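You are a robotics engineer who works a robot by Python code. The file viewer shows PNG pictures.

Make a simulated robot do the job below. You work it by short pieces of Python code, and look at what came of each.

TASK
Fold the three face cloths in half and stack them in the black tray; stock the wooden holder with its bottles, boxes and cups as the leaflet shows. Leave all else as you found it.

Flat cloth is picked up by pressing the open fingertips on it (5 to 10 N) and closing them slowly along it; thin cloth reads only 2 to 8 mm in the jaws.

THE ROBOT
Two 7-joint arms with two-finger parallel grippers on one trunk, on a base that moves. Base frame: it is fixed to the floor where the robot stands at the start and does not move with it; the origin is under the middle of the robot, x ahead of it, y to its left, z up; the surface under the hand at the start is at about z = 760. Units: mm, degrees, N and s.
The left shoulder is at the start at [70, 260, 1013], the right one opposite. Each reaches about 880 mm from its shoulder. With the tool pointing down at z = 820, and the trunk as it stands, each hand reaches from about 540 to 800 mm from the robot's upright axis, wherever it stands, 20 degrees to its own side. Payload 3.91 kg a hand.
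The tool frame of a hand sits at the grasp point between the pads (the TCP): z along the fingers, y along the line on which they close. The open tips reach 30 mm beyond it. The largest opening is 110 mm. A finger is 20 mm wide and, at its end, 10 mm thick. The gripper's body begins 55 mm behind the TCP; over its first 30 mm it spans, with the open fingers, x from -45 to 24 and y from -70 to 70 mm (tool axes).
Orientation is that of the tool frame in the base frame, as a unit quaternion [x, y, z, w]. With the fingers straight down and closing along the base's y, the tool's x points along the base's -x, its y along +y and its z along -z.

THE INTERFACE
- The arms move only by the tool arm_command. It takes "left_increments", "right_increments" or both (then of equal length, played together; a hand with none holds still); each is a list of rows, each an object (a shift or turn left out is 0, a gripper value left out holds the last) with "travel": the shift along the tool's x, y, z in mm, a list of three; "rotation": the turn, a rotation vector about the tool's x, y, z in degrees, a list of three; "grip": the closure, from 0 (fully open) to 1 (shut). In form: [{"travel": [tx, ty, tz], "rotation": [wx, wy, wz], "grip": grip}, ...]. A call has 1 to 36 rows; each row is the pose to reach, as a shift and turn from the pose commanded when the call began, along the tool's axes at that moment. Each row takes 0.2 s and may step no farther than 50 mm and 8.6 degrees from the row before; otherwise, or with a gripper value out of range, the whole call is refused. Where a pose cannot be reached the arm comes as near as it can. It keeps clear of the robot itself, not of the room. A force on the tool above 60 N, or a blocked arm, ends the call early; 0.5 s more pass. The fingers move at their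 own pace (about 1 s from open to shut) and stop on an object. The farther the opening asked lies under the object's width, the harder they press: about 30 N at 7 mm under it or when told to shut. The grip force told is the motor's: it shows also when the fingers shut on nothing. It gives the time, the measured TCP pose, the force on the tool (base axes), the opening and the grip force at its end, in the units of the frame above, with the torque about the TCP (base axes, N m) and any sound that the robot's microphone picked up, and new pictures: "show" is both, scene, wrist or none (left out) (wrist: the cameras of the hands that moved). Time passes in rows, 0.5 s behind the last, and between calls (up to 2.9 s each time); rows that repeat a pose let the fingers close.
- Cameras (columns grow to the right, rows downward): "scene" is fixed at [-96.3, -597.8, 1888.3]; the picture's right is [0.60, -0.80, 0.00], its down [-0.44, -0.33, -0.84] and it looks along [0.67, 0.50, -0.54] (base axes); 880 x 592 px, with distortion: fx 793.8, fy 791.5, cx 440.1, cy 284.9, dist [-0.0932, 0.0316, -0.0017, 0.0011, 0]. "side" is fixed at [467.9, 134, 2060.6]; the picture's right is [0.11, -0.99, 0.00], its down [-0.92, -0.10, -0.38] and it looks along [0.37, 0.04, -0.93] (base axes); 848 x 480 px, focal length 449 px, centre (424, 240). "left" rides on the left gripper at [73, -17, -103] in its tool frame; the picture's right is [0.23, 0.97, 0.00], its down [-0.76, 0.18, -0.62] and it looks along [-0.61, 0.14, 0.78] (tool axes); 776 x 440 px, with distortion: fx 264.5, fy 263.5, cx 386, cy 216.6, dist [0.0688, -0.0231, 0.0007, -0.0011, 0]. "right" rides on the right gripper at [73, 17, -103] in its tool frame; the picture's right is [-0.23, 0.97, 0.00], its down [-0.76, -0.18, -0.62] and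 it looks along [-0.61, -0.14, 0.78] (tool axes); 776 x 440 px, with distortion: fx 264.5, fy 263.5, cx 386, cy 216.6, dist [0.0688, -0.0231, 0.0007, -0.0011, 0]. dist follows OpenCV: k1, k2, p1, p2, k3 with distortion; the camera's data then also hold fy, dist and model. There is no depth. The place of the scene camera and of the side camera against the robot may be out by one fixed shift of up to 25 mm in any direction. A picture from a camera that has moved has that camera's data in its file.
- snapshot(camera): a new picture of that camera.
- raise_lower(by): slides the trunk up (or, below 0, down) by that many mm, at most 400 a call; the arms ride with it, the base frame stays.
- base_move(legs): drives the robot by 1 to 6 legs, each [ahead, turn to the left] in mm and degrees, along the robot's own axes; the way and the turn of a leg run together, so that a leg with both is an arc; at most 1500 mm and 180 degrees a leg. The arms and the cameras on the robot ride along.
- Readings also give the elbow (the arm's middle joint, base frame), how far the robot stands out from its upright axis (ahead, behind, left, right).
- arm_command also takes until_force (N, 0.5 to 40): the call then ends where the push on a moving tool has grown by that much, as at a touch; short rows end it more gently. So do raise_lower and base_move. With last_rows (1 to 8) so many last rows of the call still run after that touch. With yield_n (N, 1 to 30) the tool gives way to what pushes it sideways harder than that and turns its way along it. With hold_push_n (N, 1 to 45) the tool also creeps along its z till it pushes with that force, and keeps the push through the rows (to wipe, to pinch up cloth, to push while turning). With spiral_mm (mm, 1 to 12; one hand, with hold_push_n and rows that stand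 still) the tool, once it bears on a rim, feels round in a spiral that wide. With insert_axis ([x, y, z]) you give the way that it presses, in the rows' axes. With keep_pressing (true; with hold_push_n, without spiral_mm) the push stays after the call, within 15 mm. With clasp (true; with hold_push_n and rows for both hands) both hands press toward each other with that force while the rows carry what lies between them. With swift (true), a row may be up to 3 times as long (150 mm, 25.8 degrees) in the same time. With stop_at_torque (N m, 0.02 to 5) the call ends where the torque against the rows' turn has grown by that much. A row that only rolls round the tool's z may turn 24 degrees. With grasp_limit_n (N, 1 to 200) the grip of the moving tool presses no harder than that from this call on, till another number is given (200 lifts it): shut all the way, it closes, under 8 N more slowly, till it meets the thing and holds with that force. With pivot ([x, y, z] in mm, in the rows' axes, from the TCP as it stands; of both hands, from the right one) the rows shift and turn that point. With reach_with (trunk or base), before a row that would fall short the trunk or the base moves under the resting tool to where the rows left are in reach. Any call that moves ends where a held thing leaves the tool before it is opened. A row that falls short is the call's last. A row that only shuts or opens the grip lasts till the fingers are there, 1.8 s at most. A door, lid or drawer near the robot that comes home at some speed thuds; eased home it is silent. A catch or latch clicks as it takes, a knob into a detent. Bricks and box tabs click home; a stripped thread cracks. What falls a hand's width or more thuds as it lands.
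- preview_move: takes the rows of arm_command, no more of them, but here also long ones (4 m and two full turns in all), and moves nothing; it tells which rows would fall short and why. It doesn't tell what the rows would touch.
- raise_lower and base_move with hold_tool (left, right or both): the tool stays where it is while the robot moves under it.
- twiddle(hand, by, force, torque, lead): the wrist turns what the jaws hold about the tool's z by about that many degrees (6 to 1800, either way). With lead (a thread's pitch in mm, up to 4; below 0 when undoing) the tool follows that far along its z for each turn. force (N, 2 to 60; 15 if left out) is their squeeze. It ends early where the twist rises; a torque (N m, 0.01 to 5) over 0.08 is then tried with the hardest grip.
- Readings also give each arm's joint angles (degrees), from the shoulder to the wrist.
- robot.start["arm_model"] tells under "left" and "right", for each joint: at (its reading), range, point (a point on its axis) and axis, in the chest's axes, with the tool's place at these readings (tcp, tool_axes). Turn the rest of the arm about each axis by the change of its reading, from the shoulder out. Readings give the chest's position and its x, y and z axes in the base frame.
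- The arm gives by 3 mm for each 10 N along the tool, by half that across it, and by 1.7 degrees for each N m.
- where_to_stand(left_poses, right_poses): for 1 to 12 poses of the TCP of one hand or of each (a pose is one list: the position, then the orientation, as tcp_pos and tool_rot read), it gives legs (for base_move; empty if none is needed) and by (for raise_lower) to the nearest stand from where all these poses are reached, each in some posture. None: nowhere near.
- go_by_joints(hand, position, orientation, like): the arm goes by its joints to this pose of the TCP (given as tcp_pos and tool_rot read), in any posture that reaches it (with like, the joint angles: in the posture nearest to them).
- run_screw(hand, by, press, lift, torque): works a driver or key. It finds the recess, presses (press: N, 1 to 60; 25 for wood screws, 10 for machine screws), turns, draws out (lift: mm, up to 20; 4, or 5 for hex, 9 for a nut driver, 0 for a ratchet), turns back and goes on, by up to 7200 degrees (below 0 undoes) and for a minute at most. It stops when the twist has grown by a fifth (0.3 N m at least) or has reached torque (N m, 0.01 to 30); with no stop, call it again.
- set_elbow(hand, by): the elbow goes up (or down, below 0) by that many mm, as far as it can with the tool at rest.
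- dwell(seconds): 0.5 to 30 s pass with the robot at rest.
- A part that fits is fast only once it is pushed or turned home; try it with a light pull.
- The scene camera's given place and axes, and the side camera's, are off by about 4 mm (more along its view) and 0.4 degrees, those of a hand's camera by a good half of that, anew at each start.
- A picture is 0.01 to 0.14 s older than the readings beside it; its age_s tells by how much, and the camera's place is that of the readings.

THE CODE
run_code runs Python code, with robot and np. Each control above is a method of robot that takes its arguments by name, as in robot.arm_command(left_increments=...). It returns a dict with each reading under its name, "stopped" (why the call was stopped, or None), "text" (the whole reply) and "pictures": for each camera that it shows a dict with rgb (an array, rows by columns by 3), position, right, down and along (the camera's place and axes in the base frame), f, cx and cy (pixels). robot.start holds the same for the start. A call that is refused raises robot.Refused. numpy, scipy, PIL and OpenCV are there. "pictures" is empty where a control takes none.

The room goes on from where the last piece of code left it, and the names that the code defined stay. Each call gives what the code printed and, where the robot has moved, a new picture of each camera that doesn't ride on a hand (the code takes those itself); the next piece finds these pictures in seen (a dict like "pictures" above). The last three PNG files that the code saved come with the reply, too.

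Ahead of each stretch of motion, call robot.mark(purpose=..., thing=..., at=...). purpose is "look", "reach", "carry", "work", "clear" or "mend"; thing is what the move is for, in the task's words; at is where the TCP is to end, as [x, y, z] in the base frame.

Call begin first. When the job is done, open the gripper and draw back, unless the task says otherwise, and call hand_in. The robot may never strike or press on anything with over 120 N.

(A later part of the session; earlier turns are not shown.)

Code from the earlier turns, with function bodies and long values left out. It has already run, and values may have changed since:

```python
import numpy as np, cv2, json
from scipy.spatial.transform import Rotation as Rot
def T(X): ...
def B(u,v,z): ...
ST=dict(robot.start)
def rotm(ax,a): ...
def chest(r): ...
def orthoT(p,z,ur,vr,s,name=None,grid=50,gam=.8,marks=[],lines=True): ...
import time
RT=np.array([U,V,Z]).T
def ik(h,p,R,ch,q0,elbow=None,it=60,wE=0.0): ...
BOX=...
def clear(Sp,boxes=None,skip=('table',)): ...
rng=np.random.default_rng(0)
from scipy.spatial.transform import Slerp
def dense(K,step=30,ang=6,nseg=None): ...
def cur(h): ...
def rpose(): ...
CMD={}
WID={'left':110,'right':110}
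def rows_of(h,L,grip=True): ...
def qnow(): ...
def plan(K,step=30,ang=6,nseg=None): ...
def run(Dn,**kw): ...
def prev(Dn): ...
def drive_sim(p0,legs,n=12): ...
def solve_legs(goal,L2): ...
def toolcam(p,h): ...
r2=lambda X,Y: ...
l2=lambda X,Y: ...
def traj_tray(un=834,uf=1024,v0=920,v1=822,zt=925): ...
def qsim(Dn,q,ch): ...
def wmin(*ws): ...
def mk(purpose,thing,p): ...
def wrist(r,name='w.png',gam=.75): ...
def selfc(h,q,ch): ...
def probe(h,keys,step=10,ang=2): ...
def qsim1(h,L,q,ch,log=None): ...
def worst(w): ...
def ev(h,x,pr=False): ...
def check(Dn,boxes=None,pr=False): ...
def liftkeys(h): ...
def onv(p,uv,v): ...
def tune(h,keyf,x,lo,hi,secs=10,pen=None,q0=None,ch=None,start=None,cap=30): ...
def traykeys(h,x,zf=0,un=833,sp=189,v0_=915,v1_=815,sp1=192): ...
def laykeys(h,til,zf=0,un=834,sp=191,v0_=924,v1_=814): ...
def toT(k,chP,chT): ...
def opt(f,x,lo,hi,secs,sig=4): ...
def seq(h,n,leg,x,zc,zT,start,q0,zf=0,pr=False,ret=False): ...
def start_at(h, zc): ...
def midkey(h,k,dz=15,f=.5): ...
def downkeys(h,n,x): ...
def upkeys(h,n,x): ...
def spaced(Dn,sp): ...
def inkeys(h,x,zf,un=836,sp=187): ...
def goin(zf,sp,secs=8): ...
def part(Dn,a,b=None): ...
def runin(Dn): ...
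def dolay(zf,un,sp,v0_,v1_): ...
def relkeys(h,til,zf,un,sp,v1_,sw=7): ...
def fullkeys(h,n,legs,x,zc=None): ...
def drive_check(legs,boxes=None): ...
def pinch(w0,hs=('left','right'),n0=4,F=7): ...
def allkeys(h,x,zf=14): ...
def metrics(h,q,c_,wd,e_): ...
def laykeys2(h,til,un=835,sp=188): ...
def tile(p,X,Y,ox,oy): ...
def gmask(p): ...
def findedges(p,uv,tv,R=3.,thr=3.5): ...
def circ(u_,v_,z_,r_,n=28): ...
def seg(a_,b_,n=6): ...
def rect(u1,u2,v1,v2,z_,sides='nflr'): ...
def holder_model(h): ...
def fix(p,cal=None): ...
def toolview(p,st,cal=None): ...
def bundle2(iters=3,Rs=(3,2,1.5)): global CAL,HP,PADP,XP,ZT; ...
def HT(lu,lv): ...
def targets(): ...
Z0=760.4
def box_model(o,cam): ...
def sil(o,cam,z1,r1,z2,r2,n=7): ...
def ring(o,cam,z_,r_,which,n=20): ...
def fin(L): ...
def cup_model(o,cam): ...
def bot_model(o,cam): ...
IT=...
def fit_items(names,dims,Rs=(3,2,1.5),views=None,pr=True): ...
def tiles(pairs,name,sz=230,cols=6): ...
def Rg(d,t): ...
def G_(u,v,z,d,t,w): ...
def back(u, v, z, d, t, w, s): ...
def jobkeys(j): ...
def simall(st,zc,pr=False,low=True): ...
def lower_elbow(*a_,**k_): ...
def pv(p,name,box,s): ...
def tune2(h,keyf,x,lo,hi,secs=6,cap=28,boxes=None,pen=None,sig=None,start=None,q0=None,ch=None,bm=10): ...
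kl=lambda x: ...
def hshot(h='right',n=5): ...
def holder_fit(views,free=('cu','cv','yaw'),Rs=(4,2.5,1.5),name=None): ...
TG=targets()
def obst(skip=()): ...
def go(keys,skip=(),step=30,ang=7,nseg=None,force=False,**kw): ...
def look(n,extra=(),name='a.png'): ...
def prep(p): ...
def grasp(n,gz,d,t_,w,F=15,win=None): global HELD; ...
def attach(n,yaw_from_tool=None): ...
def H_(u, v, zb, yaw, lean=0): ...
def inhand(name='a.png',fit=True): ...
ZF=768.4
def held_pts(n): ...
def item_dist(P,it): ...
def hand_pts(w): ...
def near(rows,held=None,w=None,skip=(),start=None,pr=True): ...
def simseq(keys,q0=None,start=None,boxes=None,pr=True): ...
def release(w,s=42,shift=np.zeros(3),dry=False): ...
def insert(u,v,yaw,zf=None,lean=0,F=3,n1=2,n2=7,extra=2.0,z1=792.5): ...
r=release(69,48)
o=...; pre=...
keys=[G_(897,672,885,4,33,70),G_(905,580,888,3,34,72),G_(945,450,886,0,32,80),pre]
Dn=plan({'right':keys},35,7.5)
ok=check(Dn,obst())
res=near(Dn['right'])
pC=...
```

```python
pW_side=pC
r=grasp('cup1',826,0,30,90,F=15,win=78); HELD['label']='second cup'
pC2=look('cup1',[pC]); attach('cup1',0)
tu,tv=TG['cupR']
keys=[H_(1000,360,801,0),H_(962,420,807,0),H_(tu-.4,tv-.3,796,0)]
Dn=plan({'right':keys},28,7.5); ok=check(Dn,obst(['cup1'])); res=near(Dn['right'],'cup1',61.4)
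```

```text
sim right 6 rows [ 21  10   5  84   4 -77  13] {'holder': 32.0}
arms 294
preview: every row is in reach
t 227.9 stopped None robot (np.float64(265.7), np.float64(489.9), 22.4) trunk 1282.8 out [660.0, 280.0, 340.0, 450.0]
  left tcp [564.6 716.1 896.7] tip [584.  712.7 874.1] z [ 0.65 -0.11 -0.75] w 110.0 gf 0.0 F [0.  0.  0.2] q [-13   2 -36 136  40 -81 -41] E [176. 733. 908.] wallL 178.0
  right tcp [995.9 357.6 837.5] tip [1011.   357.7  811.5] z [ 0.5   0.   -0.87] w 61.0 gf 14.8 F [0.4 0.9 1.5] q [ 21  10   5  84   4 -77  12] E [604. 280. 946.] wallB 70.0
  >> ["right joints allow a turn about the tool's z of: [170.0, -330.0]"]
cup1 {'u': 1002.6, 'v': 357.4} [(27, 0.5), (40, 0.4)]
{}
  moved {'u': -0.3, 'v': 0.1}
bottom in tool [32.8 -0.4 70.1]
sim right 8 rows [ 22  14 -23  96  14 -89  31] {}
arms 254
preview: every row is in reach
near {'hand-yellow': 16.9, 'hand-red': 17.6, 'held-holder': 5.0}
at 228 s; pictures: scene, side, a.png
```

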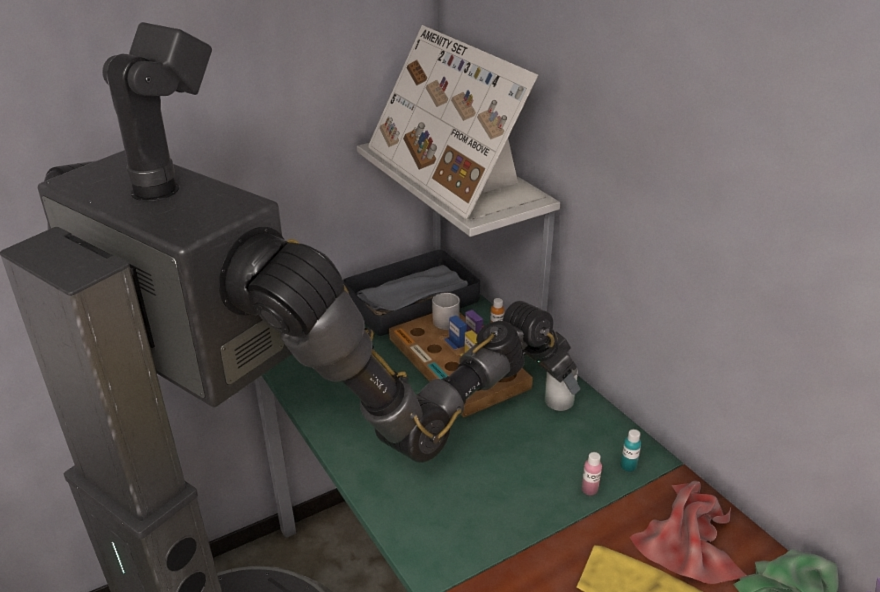

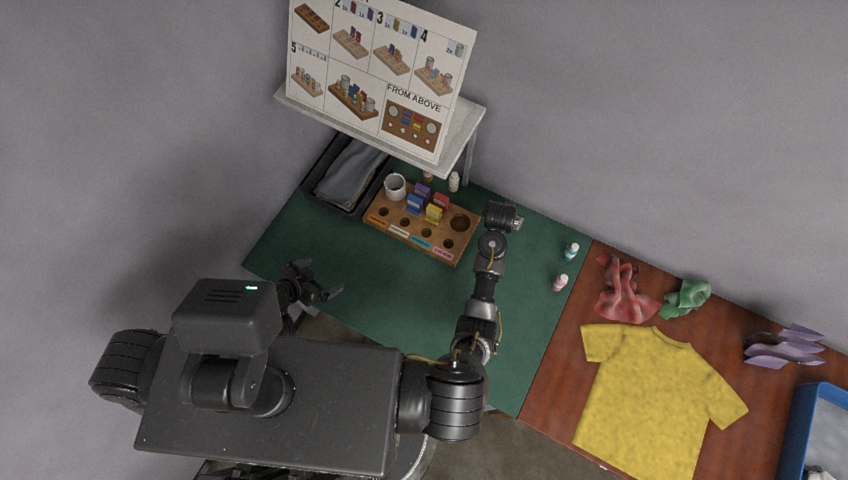

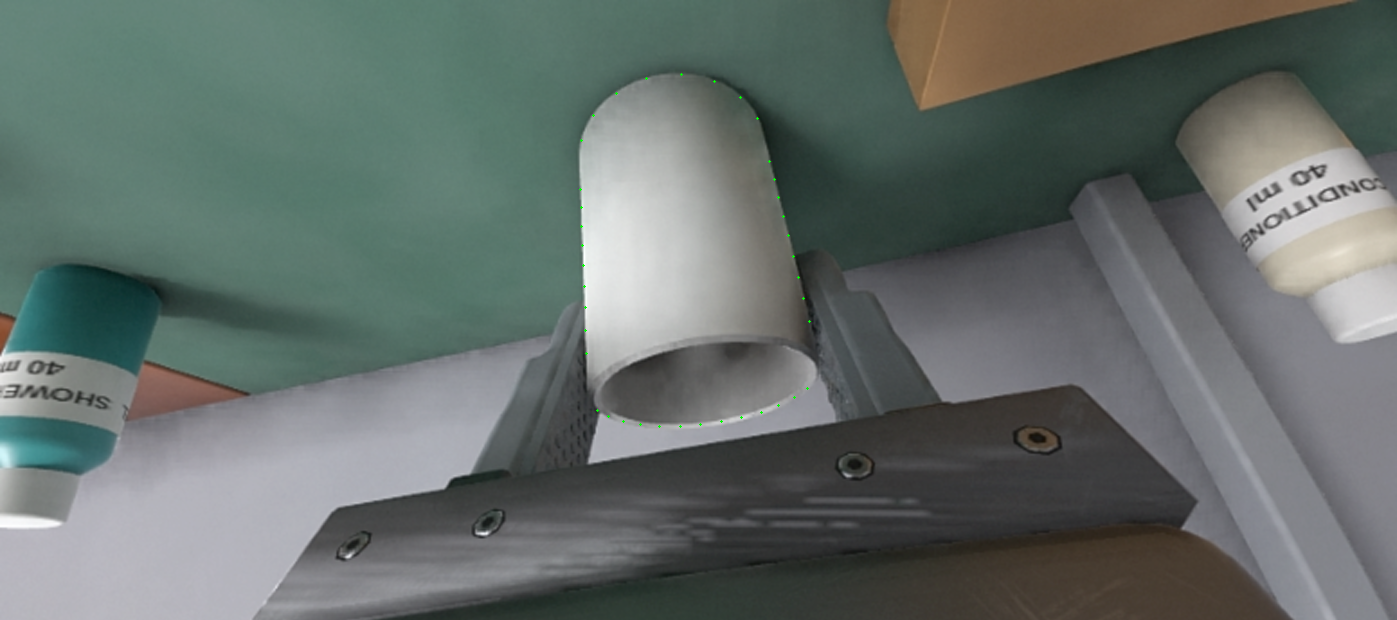

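```python
pW_side2=pC2
if ok:
    mk('carry','second cup into the right hole',H_(tu,tv,ZF,0)[0]); run(Dn); p=inhand(); orthoT(p,790.5,(870,970),(395,545),8,'b.png',grid=10,lines=False,marks=[(tu,tv,32.1)]);
```

```text
t 230.0 stopped None robot (np.float64(265.7), np.float64(489.9), 22.4) trunk 1282.8 out [640.0, 280.0, 340.0, 410.0]
  left tcp [564.5 716.  896.7] tip [583.9 712.7 874.1] z [ 0.65 -0.11 -0.75] w 110.0 gf 0.0 F [0.1 0.  0.2] q [-13   2 -36 136  40 -81 -41] E [176. 733. 908.] wallL 178.0
  right tcp [924.8 469.3 872.9] tip [939.8 469.4 846.9] z [ 0.5   0.   -0.87] w 61.0 gf 14.6 F [0.1 0.8 0.6] q [ 22  13 -22  96  13 -89  30] E [610. 270. 949.] shelf 57.0
  >> ["right joints allow a turn about the tool's z of: [200.0, -290.0]"]
holder {'cu': np.float64(-1.43), 'cv': np.float64(-0.06), 'yaw': np.float64(0.09)} n 48 med 0.46
bottom [931.4 469.2 795.8] yaw 0.0 up [ 0.    -0.002  1.   ]
  seen minus model {'u': np.float64(-0.3), 'v': np.float64(0.0)}
at 230 s; pictures: scene, side, a.png, b.png
```

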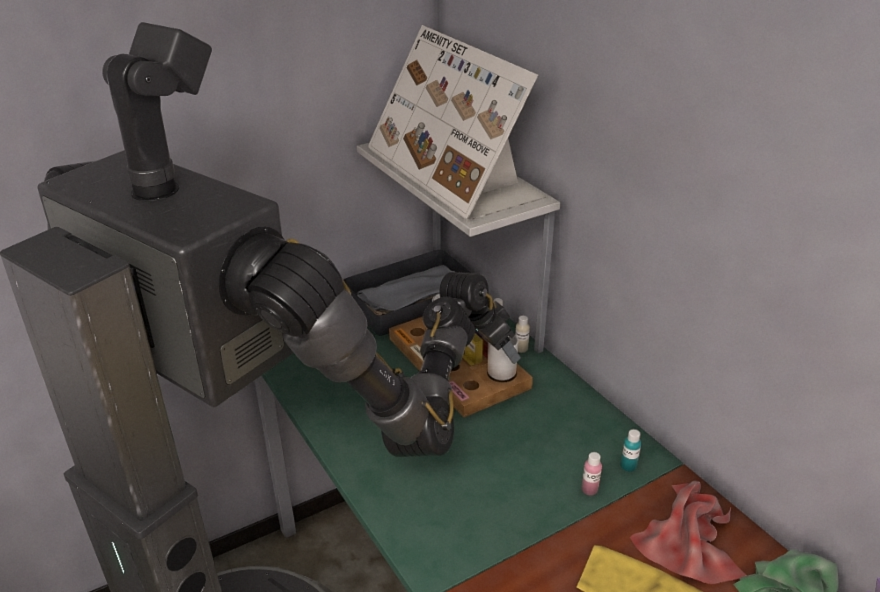

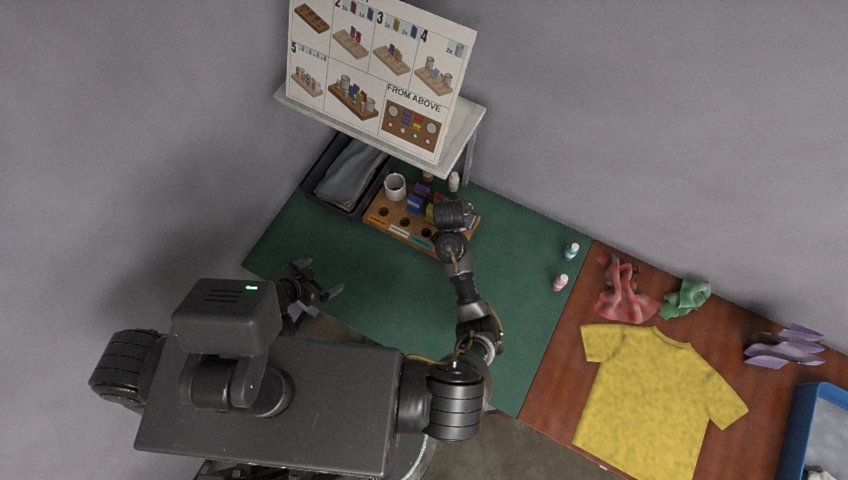

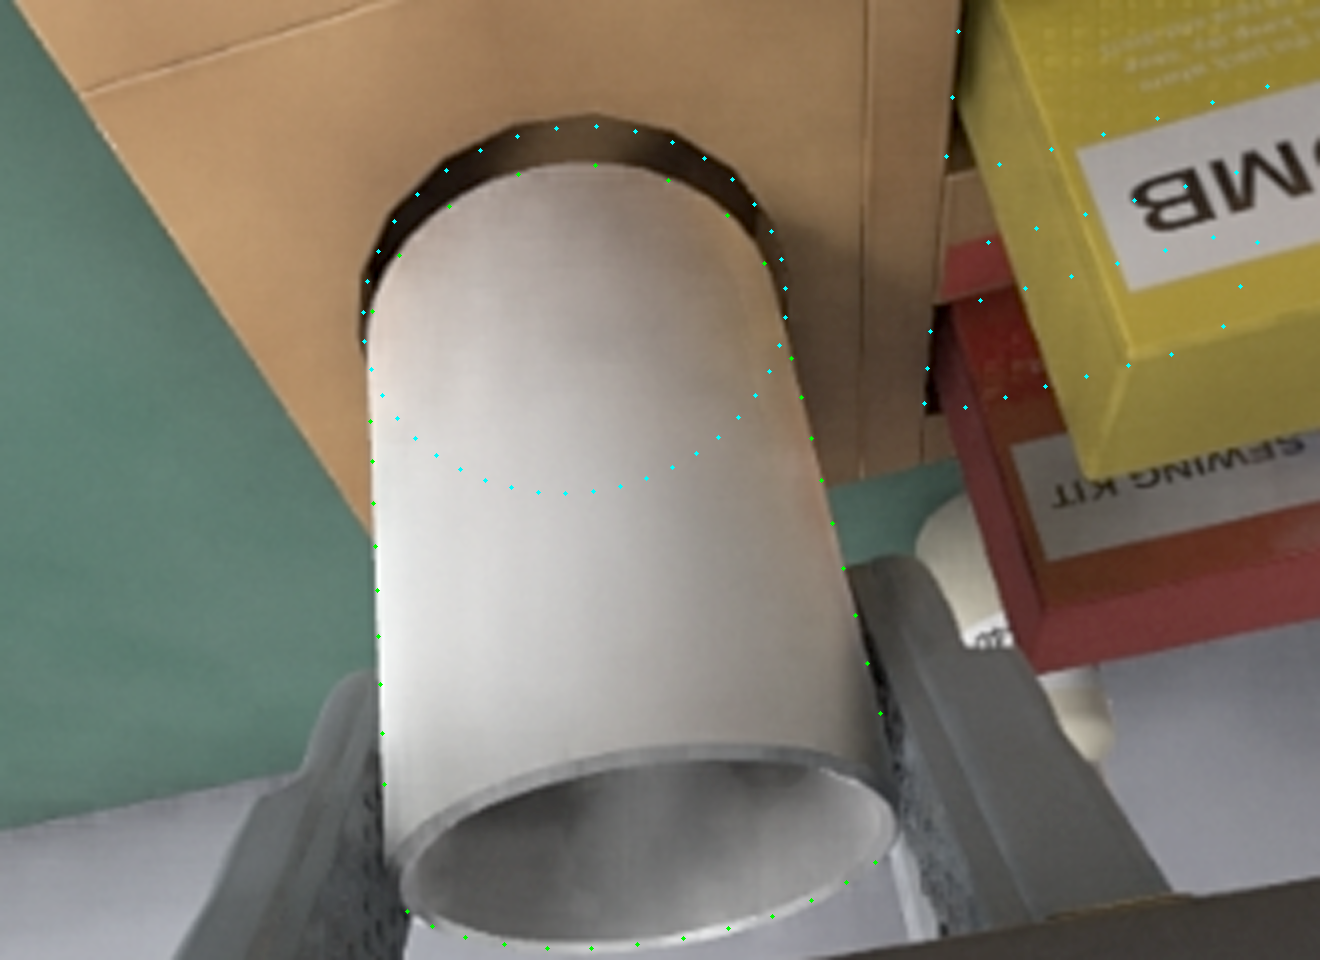

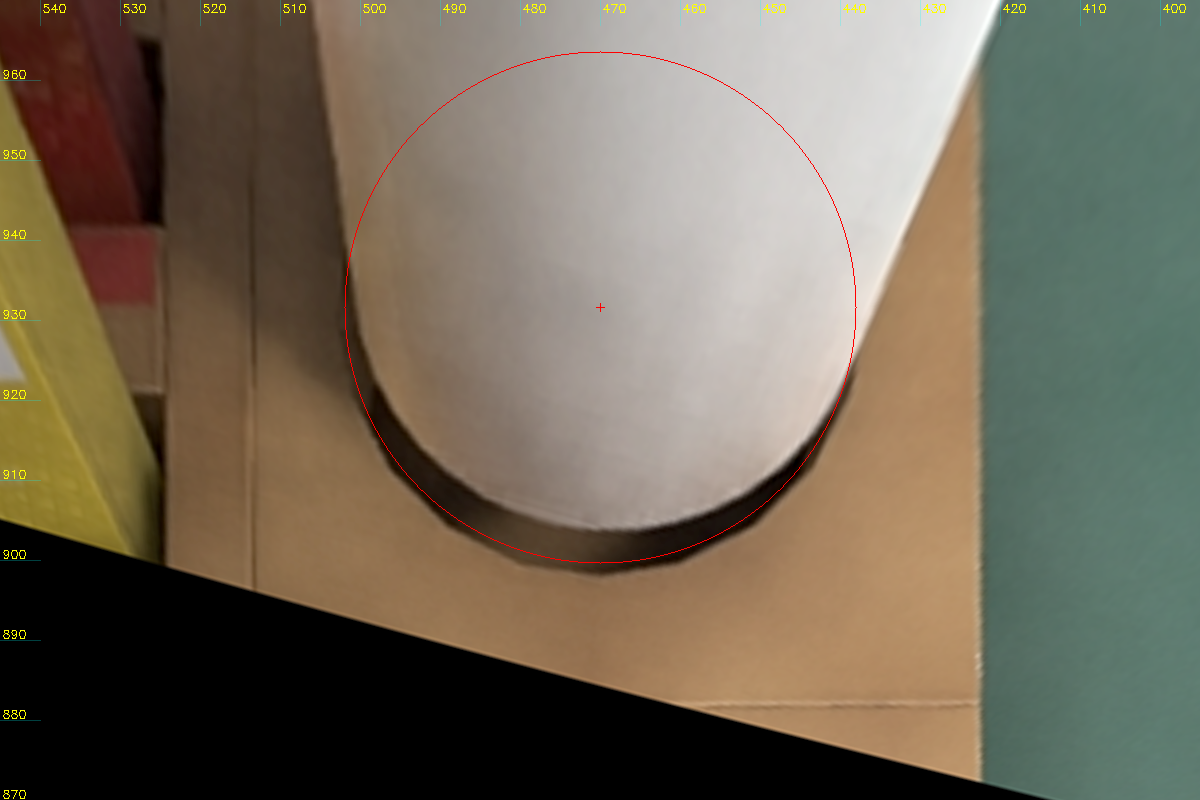

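```python
r=insert(931.0,470.2,0); p=inhand()
```

```text
sim right 9 rows [ 20  13 -23  92  14 -85  31] {'holder': 23.0, 'yellow': 36.0}
arms 250
preview: every row is in reach
near {'hand-yellow': 9.1, 'hand-red': 13.4, 'hand-holder': 21.4, 'held-holder': -15.0}
    right off by [ 0.6 -0.2  1.8] 0.2
t 232.6 stopped stopped in row 9 (right hand): the force on the tool changed by as much as was asked; the commanded pose now lies on the row's line, as far along as the tool got robot (np.float64(265.7), np.float64(489.9), 22.4) trunk 1282.8 out [640.0, 280.0, 340.0, 400.0]
  left tcp [564.3 716.1 896.7] tip [583.7 712.7 874.1] z [ 0.65 -0.11 -0.75] w 110.0 gf 0.1 F [0.2 0.1 0.3] q [-13   2 -36 136  40 -81 -41] E [176. 733. 908.] wallL 178.0
  right tcp [924.9 470.2 845.3] tip [940.  470.3 819.3] z [ 0.5   0.   -0.87] w 61.0 gf 14.4 F [0.3 1.2 1.4] q [ 20  13 -23  93  14 -85  31] E [602. 271. 945.] shelf 81.0
  >> ["right joints allow a turn about the tool's z of: [160.0, -360.0]", "stopped in row 9 (right hand): the force on the tool changed by as much as was asked; the commanded pose now lies on the row's line, as far along as the tool got"]
bottom [931.6 470.1 768.2]
holder {'cu': np.float64(-2.29), 'cv': np.float64(-0.46), 'yaw': np.float64(0.37)} n 70 med 0.64
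bottom [931.6 470.1 768.2] yaw 0.1 up [ 0.    -0.001  1.   ]
  seen minus model {'u': np.float64(-0.7), 'v': np.float64(0.1)}
at 233 s; pictures: scene, side, a.png
```

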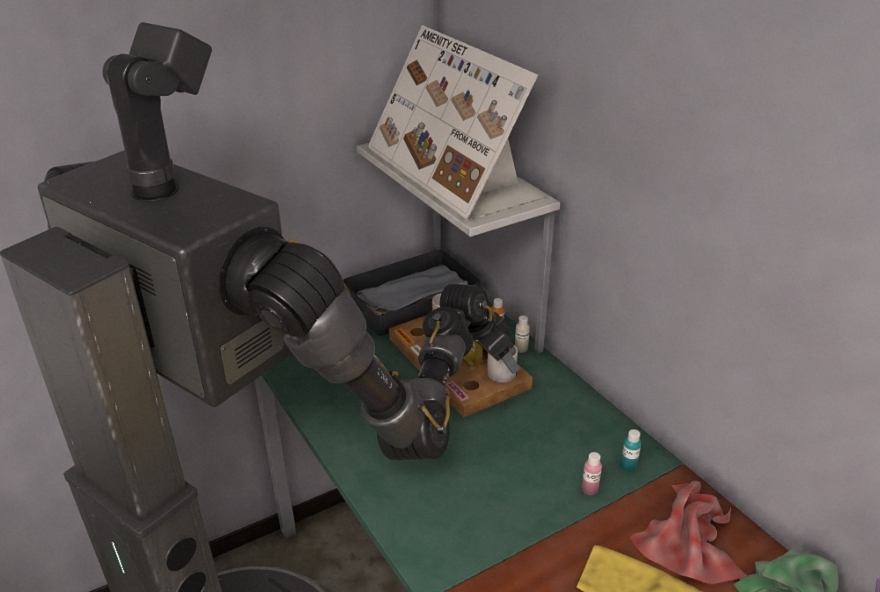

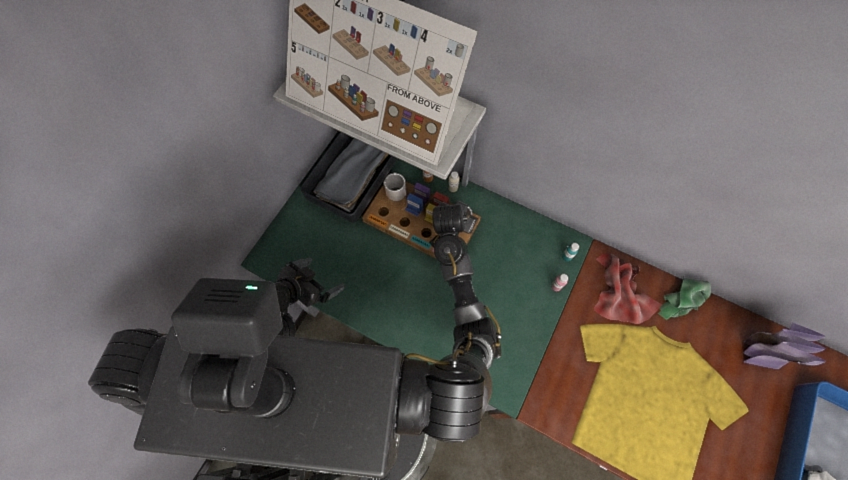

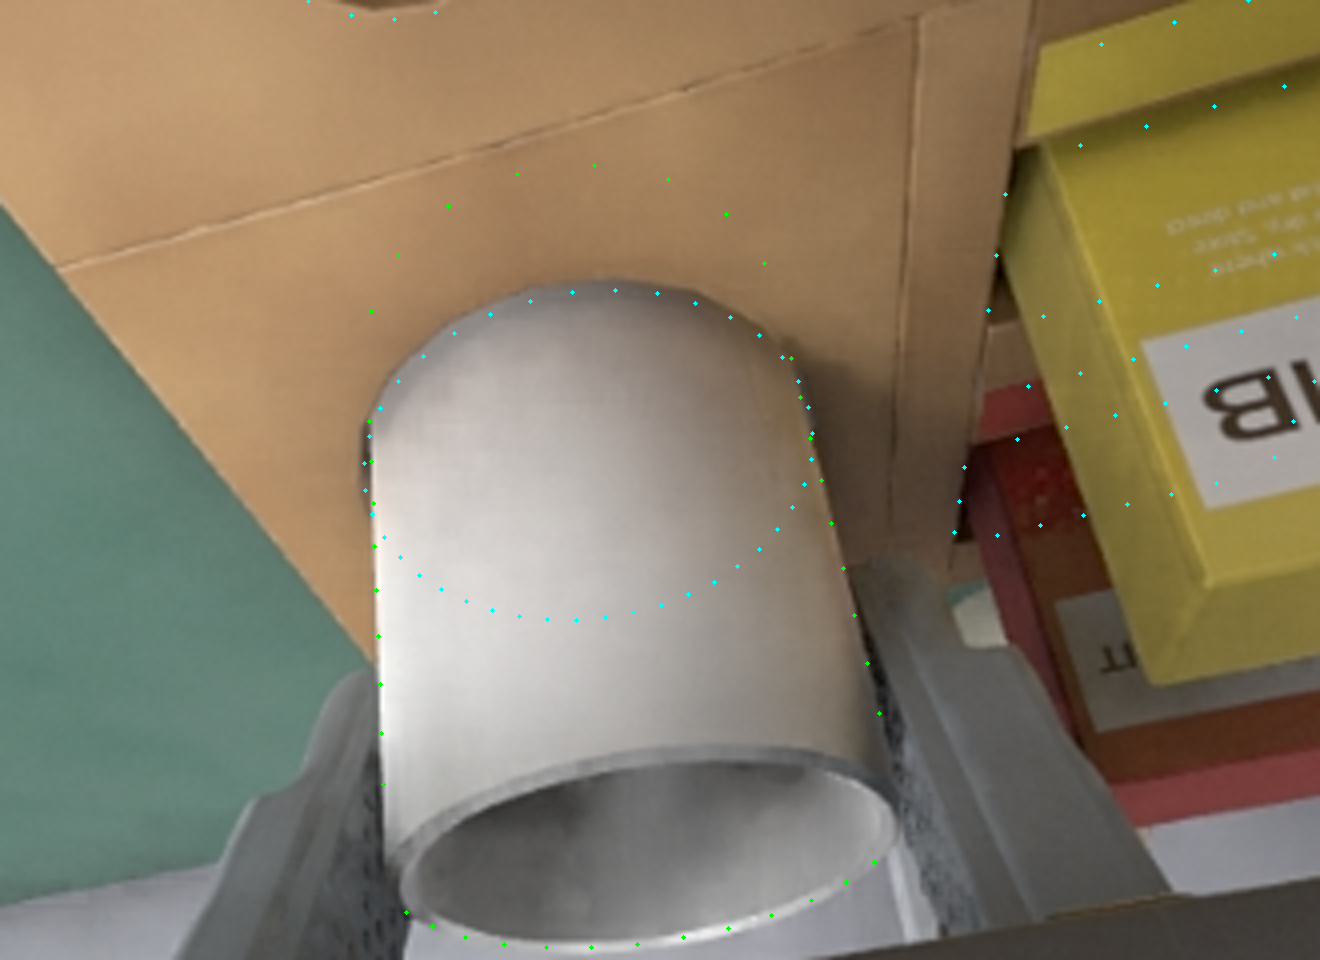

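```python
IT['cup1'].update(u=931.0,v=470.1,z=ZF)
r=release(68.5,48)
fit_items(['white'],[],Rs=(2.5,1.8,1.2),views={'white':[pW_side,pW_side2]}); print(IT['white'],IT['orange'],IT['post'])
```

```text
sim right 4 rows [ 21  16 -26 102  15 -94  33] {'holder': 25.0, 'yellow': 4.0, 'red': 13.0}
arms 239
preview: every row is in reach
near {'hand-yellow': 7.4, 'hand-red': 10.2, 'hand-cup1': 2.1, 'hand-holder': 23.2}
t 234.1 stopped None robot (np.float64(265.7), np.float64(489.9), 22.4) trunk 1282.8 out [620.0, 280.0, 340.0, 420.0]
  left tcp [564.3 716.1 896.8] tip [583.7 712.7 874.2] z [ 0.65 -0.11 -0.75] w 110.0 gf 0.0 F [0.2 0.1 0.3] q [-13   2 -36 136  40 -81 -41] E [176. 733. 908.] wallL 178.0
  right tcp [900.1 470.  887.2] tip [915.2 470.1 861.2] z [ 0.5   0.   -0.87] w 68.0 gf 0.2 F [0.  1.  1.2] q [ 21  16 -26 102  15 -94  33] E [608. 255. 949.] shelf 53.0
  >> ["right joints allow a turn about the tool's z of: [180.0, -270.0]"]
white {'u': 1042.2, 'v': 550.0} [(37, 0.7), (30, 0.6)]
{}
{'m': <function bot_model at 0x7fe6a10f6340>, 'u': 1042.1858759713891, 'v': 549.9652690565226} {'m': <function bot_model at 0x7fe6a10f6340>, 'u': 1034.9923387553144, 'v': 637.7085177134176} {'m': <function box_model at 0x7fe6a10f5940>, 'u': 1072.0, 'v': 520.0, 'yaw': 0.0, 'L': 20.0, 'W': 20.0, 'H': 372.0}
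at 234 s; pictures: scene, side
```

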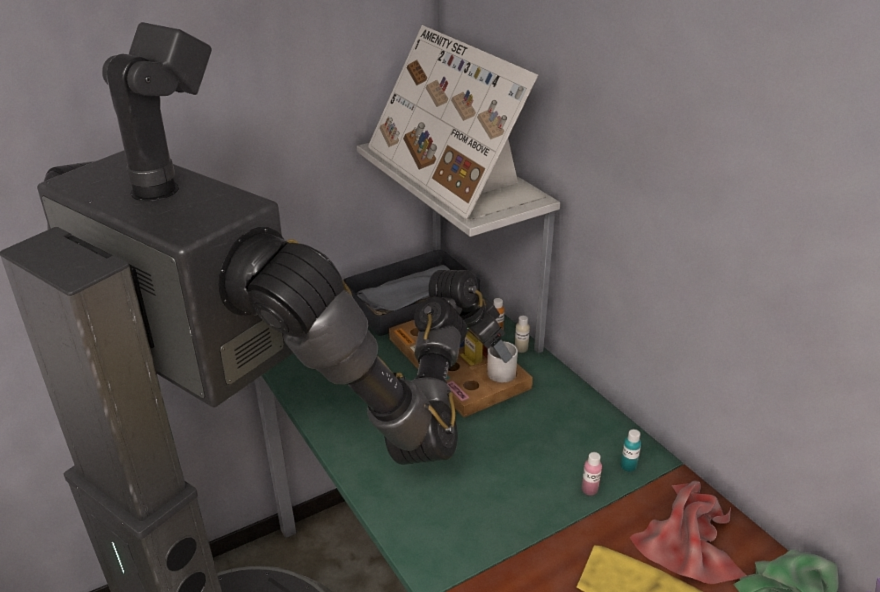

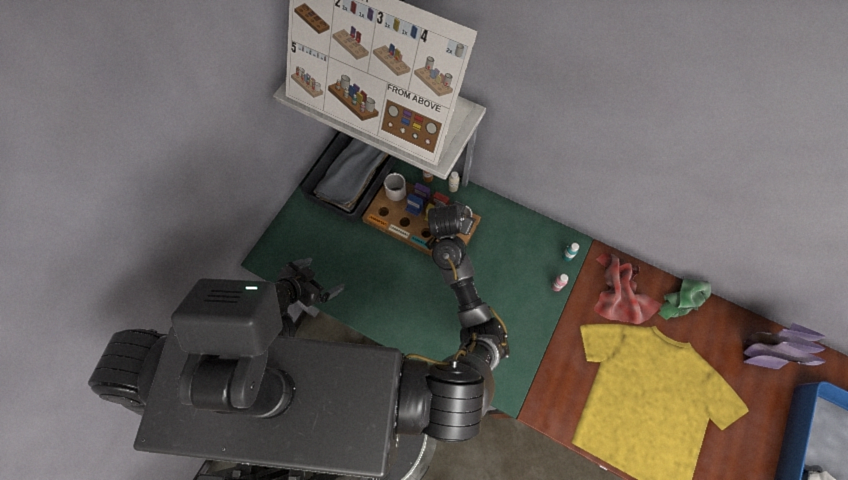

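```python
print(BOX)
q0=qnow()['right']; ch=chest(ST)
def evalpose(k,q,n):
    q,e_=ik('right',k[0],k[1],ch,q,it=60); cl,Sp=metrics('right',q,ch,k[2],e_)
    c2=clear(Sp[16:],obst([n]),skip=()); cl.update(c2)
    P=(k[0]+hand_pts(k[2])@k[1].T)@RT
    nr={m:round(float(item_dist(P,it).min())) for m,it in IT.items() if m!=n}
    return q,{a:round(b) for a,b in cl.items() if b<25},{a:b for a,b in nr.items() if b<25}
for n in('white','orange'):
    o=IT[n]
    for d in((-20,-10,0,10) if n=='white' else (0,10,20)):
        for t_ in(22,28):
            q,a,b=evalpose(G_(o['u'],o['v'],813,d,t_,44),q0,n); print(n,d,t_,q.round().astype(int),a,b)
```

```text
{'shelf': ([858, 497, 1129], [1090, 992, 1152]), 'leaf': ([870, 525, 1150], [1090, 960, 1420]), 'wallL': ([-2000, 990, 0], [2000, 2000, 3000]), 'wallB': ([1088, -2000, 0], [2000, 2000, 3000]), 'post': ([1064, 511, 760], [1084, 531, 1130]), 'post2': ([1060, 958, 760], [1085, 985, 1130]), 'table': ([501, -1000, 730], [1090, 992, 760]), 'things': ([780, 100, 700], [1088, 990, 862]), 'tab2': ([501, -1000, 700], [1090, 992, 775])}
white -20 22 [ 52  -3 -20  30  14 -69  45] {'wallB': 24, 'post': 17} {'blue': 21, 'purple': 20, 'orange': 23, 'post': 10}
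white -20 28 [ 49  -1 -27  36  16 -69  49] {'wallB': 23, 'post': 18, 'blue': 19, 'purple': 24, 'red': 22, 'cup1': 22, 'orange': 21} {'blue': 8, 'yellow': 20, 'purple': 11, 'red': 21, 'cup1': 20, 'orange': 18, 'post': 12}
white -10 22 [ 49  -1 -17  37  12 -69  35] {'post': 13} {'blue': 21, 'yellow': 19, 'post': 8}
white -10 28 [ 45   0 -24  44  13 -68  39] {'post': 13, 'blue': 19, 'yellow': 24, 'cup1': 21} {'blue': 7, 'yellow': 6, 'purple': 23, 'cup1': 21, 'post': 8}
white 0 22 [ 46  -1 -13  42   8 -69  26] {'post': 8} {'blue': 20, 'yellow': 19, 'post': 4}
white 0 28 [ 43   1 -19  49   9 -67  29] {'post': 8, 'yellow': 19} {'blue': 8, 'yellow': 6, 'post': 4}
white 10 22 [ 45   0  -9  45   4 -69  16] {'post': 4} {'yellow': 19, 'post': -1}
white 10 28 [ 41   1 -12  52   5 -66  19] {'post': 3, 'yellow': 19} {'yellow': 6, 'purple': 22, 'cup1': 23, 'post': -1}
orange 0 22 [ 59  -8 -22  17   0 -58  43] {'err': -753} {'blue': 19, 'cup2': 14}
orange 0 28 [ 56  -9 -25  19   7 -54  40] {'blue': 23, 'cup2': 14} {'blue': 6, 'red': 24, 'cup2': 1}
orange 10 22 [ 61  -8 -17  10   0 -52  30] {'shelf': 24, 'err': -54, 'cup2': 24} {'blue': 19, 'cup2': 21}
orange 10 28 [ 51  -6 -20  30   5 -56  28] {'blue': 19, 'cup2': 16} {'blue': 6, 'purple': 24, 'cup2': 13}
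orange 20 22 [ 58  -7 -11  17   0 -54  15] {'cup2': 21} {'blue': 19, 'cup2': 17}
orange 20 28 [ 49  -5 -15  34   1 -56  17] {'blue': 19, 'purple': 23, 'cup2': 14} {'blue': 6, 'yellow': 19, 'purple': 22, 'cup2': 11}
at 234 s; pictures: none, as the robot has not moved
```

```python
def bottle_hold(n,gz,d,t_):
    o=IT[n]; k=G_(o['u'],o['v'],gz,d,t_,30); return dict(n=n,pb=k[1].T@(B(o['u'],o['v'],Z0)-k[0]),Rb=k[1].T@RT@rotm([0,0,1],np.radians(d)))
def score_path(keys,q0,start,n,hold=None,step=30,ang=7,pr=False,skip_last=0):
    L=dense({'right':[start]+keys},step,ang)['right']; lg=[]; q,w=qsim1('right',L,q0,ch,lg); bx=obst([n] if hold else [])
    for (qq,cl,Sp) in lg:
        for k_,v_ in clear(Sp[16:],bx,skip=()).items(): w[k_]=min(w.get(k_,1e9),v_)
    if hold:
        X=hold['pb']+held_pts(n)@hold['Rb'].T; prev=start
        for k in L:
            for f in(.5,1):
                R=Slerp([0,1],Rot.from_matrix([prev[1],k[1]]))(f).as_matrix(); P=(prev[0]+(k[0]-prev[0])*f+X@R.T)@RT
                for m,it in IT.items():
                    if m!=n: w['h_'+m]=min(w.get('h_'+m,1e9),round(float(item_dist(P,it).min()),1))
                w['h_wall']=min(w.get('h_wall',1e9),round(1088-P[:,0].max(),1))
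            prev=k
    if pr: print('   ',len(L),'rows',q.round().astype(int),{k:v for k,v in w.items() if v<28})
    return q,w,L
def search(f,x,lo,hi,secs):
    x=np.array(x,float); lo=np.array(lo,float); hi=np.array(hi,float); fx=f(x); t=time.time(); sig=(hi-lo)/8
    while time.time()-t<secs:
        y=np.clip(x+rng.normal(0,1,len(x))*sig*(rng.random(len(x))<.3)*rng.choice([.3,1]),lo,hi); g=f(y)
        if g>fx: x,fx=y,g
    return x,fx
def soft(w,cap=24,ign=()): return -sum(max(0,cap-v)**2 for k,v in w.items() if k not in ign)
st=(*CMD['right'],WID['right']); n='orange'; o=IT[n]; gz,d,t_=814,12,27
pre=back(o['u'],o['v'],gz+22,d,32,50,48)
q1,w,L=score_path([G_(915,490,886,2,33,62),G_(975,590,888,8,36,54),pre],q0,st,n,pr=True)
q2,w,L=score_path([G_(o['u'],o['v'],gz,d,t_,44)],q1,pre,n,step=14,pr=True)
hold=bottle_hold(n,gz,d,t_); tu,tv=TG[n]; g0=G_(o['u'],o['v'],gz,d,t_,30)
kf=lambda x:[G_(*x[0:5],30),G_(*x[5:10],30),G_(*x[10:15],30),G_(tu,tv,gz+36,x[15],t_,30)]
x0=[1022,634,890,12,38, 985,628,915,12,52, 850,660,912,12,48, 12]
score_path(kf(x0),q2,g0,n,hold,pr=True)
f=lambda x:soft(score_path(kf(x),q2,g0,n,hold)[1],20)-.02*((x[4]-30)**2+(x[9]-30)**2+(x[14]-30)**2)*.3
x,fx=search(f,x0,[990,610,860,0,27,940,590,900,0,30,825,610,885,0,27,0],[1040,660,920,25,60,1020,660,935,25,65,890,700,930,25,65,25],40)
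print(x.round(),fx); score_path(kf(x),q2,g0,n,hold,pr=True); xO=x
```

```text
7 rows [ 42  -1 -25  61   5 -73  29] {'shelf': 26, 'yellow': 23.0, 'purple': 24.0, 'red': 24.0, 'cup1': 17.0, 'orange': 20.0}
    5 rows [ 52  -6 -20  30   1 -57  29] {'blue': 22.0, 'cup2': 18.0, 'orange': 2.0, 'white': 27.0}
    13 rows [ 34  -6 -47  75  35 -87  22] {'h_blue': 11.8, 'h_purple': 12.1, 'h_cup2': 13.5}
[1020.  628.  863.    0.   30.  981.  611.  920.    7.   48.  853.  668.
  929.    5.   30.    0.] -1.9051795540635048
    13 rows [ 37  -5 -52  72  31 -91  41] {'shelf': 20, 'h_blue': 22.9, 'h_purple': 20.1, 'h_cup2': 26.7}
at 234 s; pictures: none, as the robot has not moved
```

```python
keys=[G_(912,484,885,2,33,64),G_(972,590,887,8,36,56),pre]
Dn=plan({'right':keys},30,7); ok=check(Dn,obst()); res=near(Dn['right'])
if ok and min(res.values())>6:
    mk('reach','shampoo bottle',G_(o['u'],o['v'],gz,d,t_,50)[0]); run(Dn); pO=look('orange')
```

```text
sim right 8 rows [ 42  -1 -25  61   5 -73  29] {'shelf': 27, 'body': 39, 'blue': 33.0, 'yellow': 22.0, 'purple': 23.0, 'red': 23.0, 'cup1': 16.0, 'cup2': 31.0, 'orange': 20.0, 'white': 37.0}
arms 220
preview: every row is in reach
near {'hand-yellow': 16.1, 'hand-purple': 21.6, 'hand-red': 21.6, 'hand-cup1': 7.7, 'hand-orange': 23.3}
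t 236.1 stopped None robot (np.float64(265.7), np.float64(489.9), 22.4) trunk 1282.8 out [760.0, 280.0, 340.0, 320.0]
  left tcp [564.3 716.2 896.6] tip [583.7 712.8 874. ] z [ 0.65 -0.11 -0.75] w 110.0 gf 0.1 F [ 0.1 -0.1  0.3] q [-13   2 -36 136  40 -81 -41] E [176. 733. 908.] wallL 178.0
  right tcp [1001.9  631.3  889.5] tip [1017.5  634.6  864.1] z [ 0.52  0.11 -0.85] w 50.0 gf 0.1 F [-0.   1.4  0.8] q [ 42  -1 -25  61   5 -74  30] E [ 676.  400. 1022.] shelf 31.0
  >> ["right joints allow a turn about the tool's z of: [110.0, -340.0]"]
orange {'u': 1033.9, 'v': 637.2} [(29, 0.4)]
{}
  moved {'u': -1.1, 'v': -0.5}
at 236 s; pictures: scene, side, a.png
```

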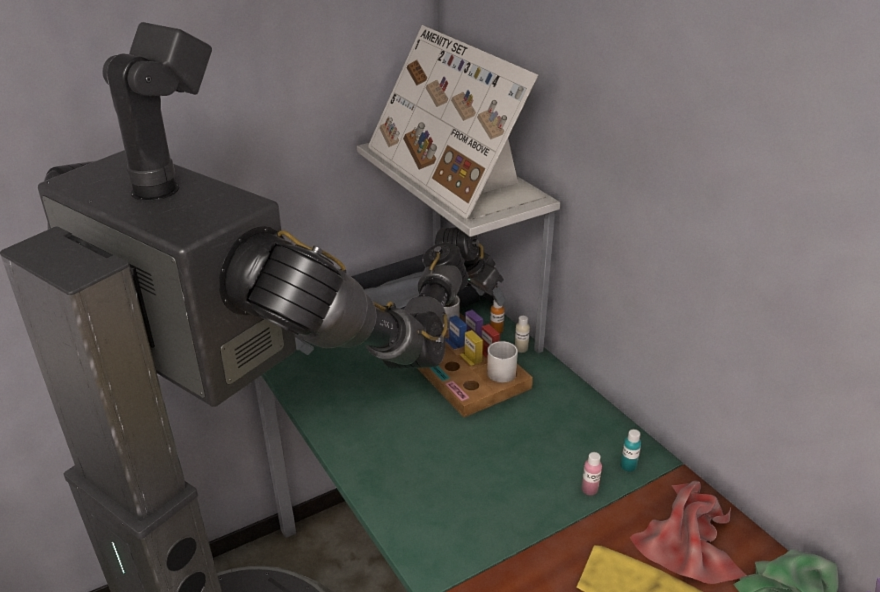

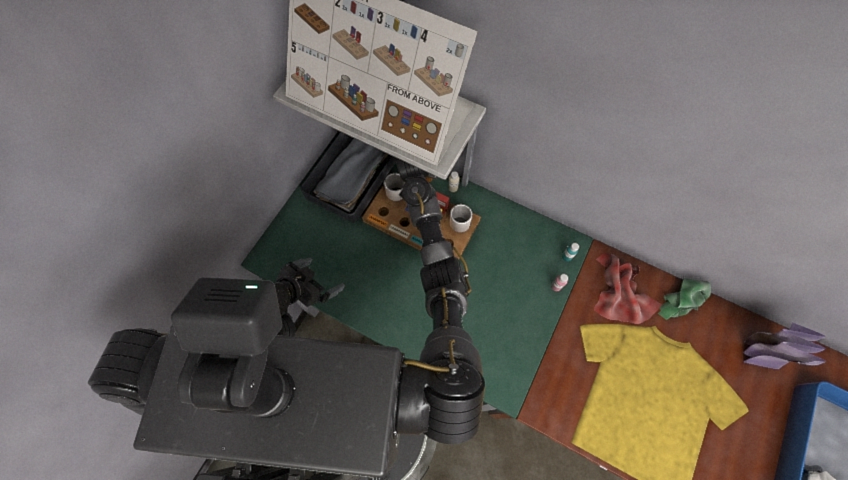

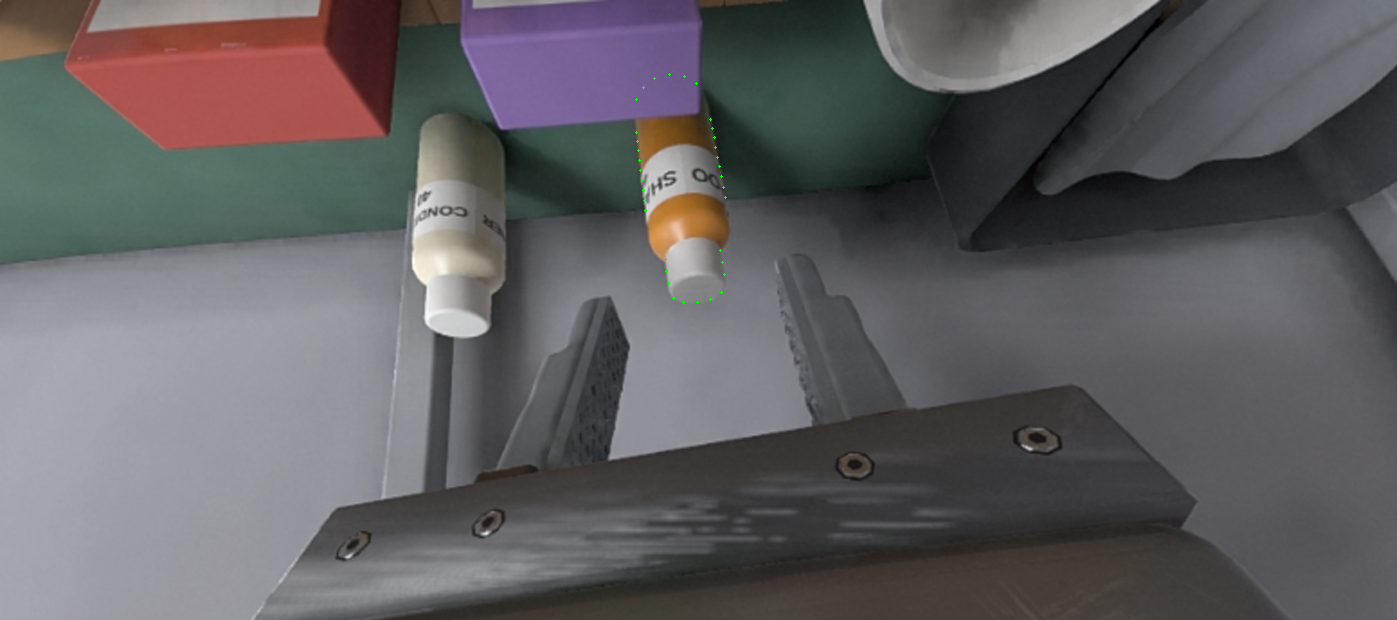

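```python
IT['orange'].update(u=1034.4,v=637.3)
r=grasp('orange',814,12,27,50,F=15,win=44); HELD['label']='shampoo bottle'
u0,v0=IT['orange']['u'],IT['orange']['v']
pO2=look('orange',[pO])
```

```text
sim right 7 rows [ 52  -5 -20  30   1 -57  29] {'wallB': 34, 'body': 39, 'blue': 22.0, 'purple': 27.0, 'red': 34.0, 'cup2': 17.0, 'white': 27.0}
arms 217
preview: every row is in reach
t 238.8 stopped None robot (np.float64(265.7), np.float64(489.9), 22.4) trunk 1282.8 out [790.0, 280.0, 340.0, 320.0]
  left tcp [564.3 716.2 896.8] tip [583.7 712.8 874.2] z [ 0.65 -0.11 -0.75] w 110.0 gf 0.1 F [-0.1 -0.1  0.4] q [-13   2 -36 136  40 -81 -41] E [176. 733. 908.] wallL 178.0
  right tcp [1027.8  635.7  827.5] tip [1041.1  638.5  800.8] z [ 0.44  0.09 -0.89] w 29.8 gf 14.1 F [-0.1  0.9  1.2] q [ 52  -6 -20  30   2 -58  29] E [ 700.  440. 1073.] wallB 35.0
  >> ["right joints allow a turn about the tool's z of: [190.0, -250.0]"]
orange {'u': 1034.2, 'v': 637.4} [(10, 0.6), (30, 0.6)]
{}
  moved {'u': -0.2, 'v': 0.1}
at 239 s; pictures: scene, side, a.png
```

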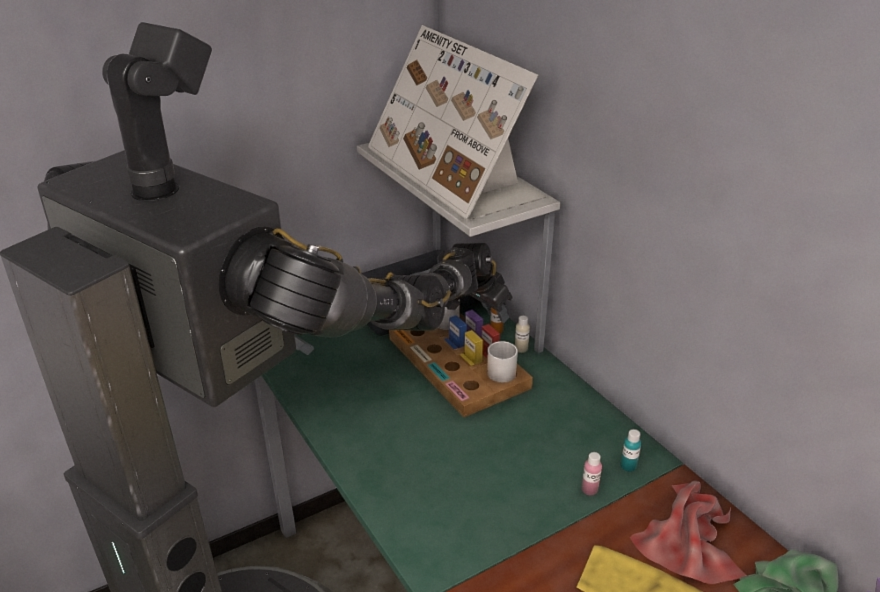

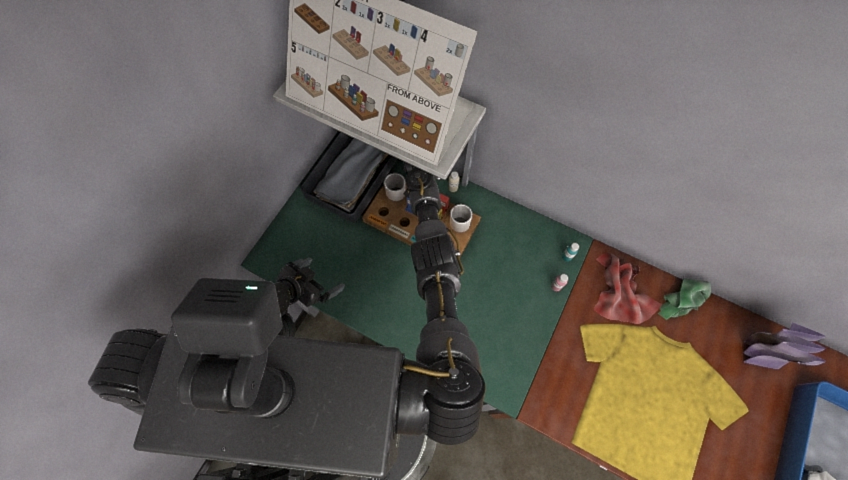

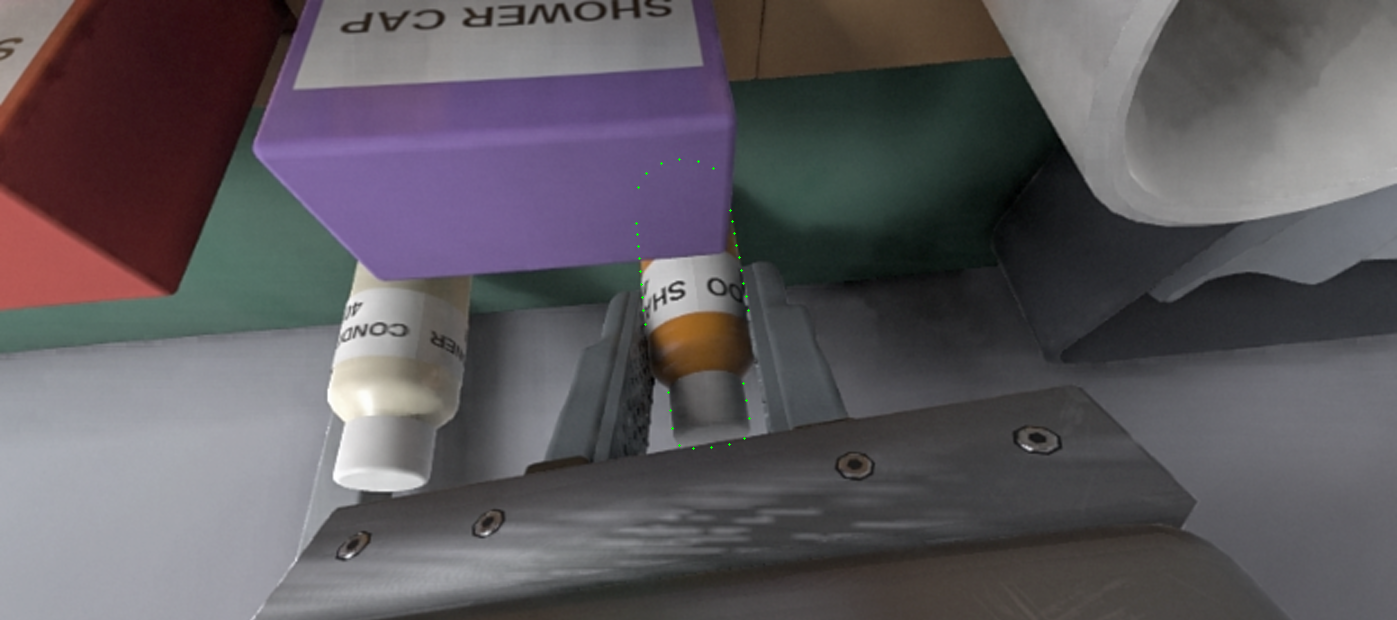

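```python
attach('orange',12)
q2=qnow()['right']; ch=chest(ST); g0=(*CMD['right'],30); hold=dict(HELD); n='orange'; tu,tv=TG[n]-[.5,.5]
def kfO(x,w=30): 
    e=H_(tu,tv,796,x[15]); return [G_(*x[0:5],w),G_(*x[5:10],w),G_(*x[10:15],w),(e[0],e[1],w)]
f=lambda x:soft(score_path(kfO(x),q2,g0,n,hold,step=25)[1],21)-.006*((x[4]-30)**2+(x[9]-30)**2+(x[14]-30)**2)-.02*((x[3]-10)**2+(x[8]-10)**2+(x[13]-10)**2+(x[15]-10)**2)-.002*((x[6]-635)**2+(x[12]-900)**2)
x,fx=search(f,xO,[990,610,860,0,27,940,590,900,0,30,825,610,885,0,27,0],[1040,660,920,25,60,1020,660,935,25,65,890,700,930,25,65,25],30)
print(x.round(),fx); score_path(kfO(x),q2,g0,n,hold,step=25,pr=True); xO=x
Dn=plan({'right':kfO(x,0)},25,6); Dn['right']=[(a,b,0) for a,b,c in Dn['right']]; ok=check(Dn,obst([n])); res=near(Dn['right'],n,30)
for k in Dn['right']: print(T(k[0]+k[1]@HELD['pb']), round(np.degrees(np.arccos(-k[1][2,2]))))
```

```text
bottom in tool [24.6  0.3 62.8]
[1020.  629.  868.   10.   29.  997.  636.  921.   10.   50.  854.  642.
  926.    9.   34.   10.] -3.9543079063913567
    16 rows [ 34  -4 -48  76  27 -88  32] {'shelf': 21, 'h_blue': 22.3, 'h_purple': 20.9, 'h_cup2': 21.6}
sim right 17 rows [ 34  -4 -48  76  27 -88  32] {'shelf': 20, 'body': 29, 'cup2': 31.0}
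arms 129
preview: every row is in reach
near {'hand-blue': 15.0, 'hand-cup2': 19.7, 'held-blue': 22.2, 'held-purple': 20.6, 'held-cup2': 21.4, 'held-holder': 5.0}
[1030.4  633.8  779.8] 28
[1026.2  631.1  797.9] 29
[1021.6  630.2  813.9] 29
[1021.9  631.9  830.6] 35
[1021.9  634.7  847.7] 40
[1020.6  637.7  862.2] 45
[1017.2  640.2  871.4] 50
[997.2 640.8 872.3] 48
[966.7 641.  873. ] 45
[931.9 641.1 873.4] 42
[898.6 641.4 873.5] 40
[872.8 642.  873.3] 37
[860.7 643.1 872.8] 34
[858.2 648.8 865.6] 32
[855.9 660.9 847.7] 31
[853.6 677.  823.2] 29
[851.5 694.7 796. ] 27
at 239 s; pictures: scene, side
```

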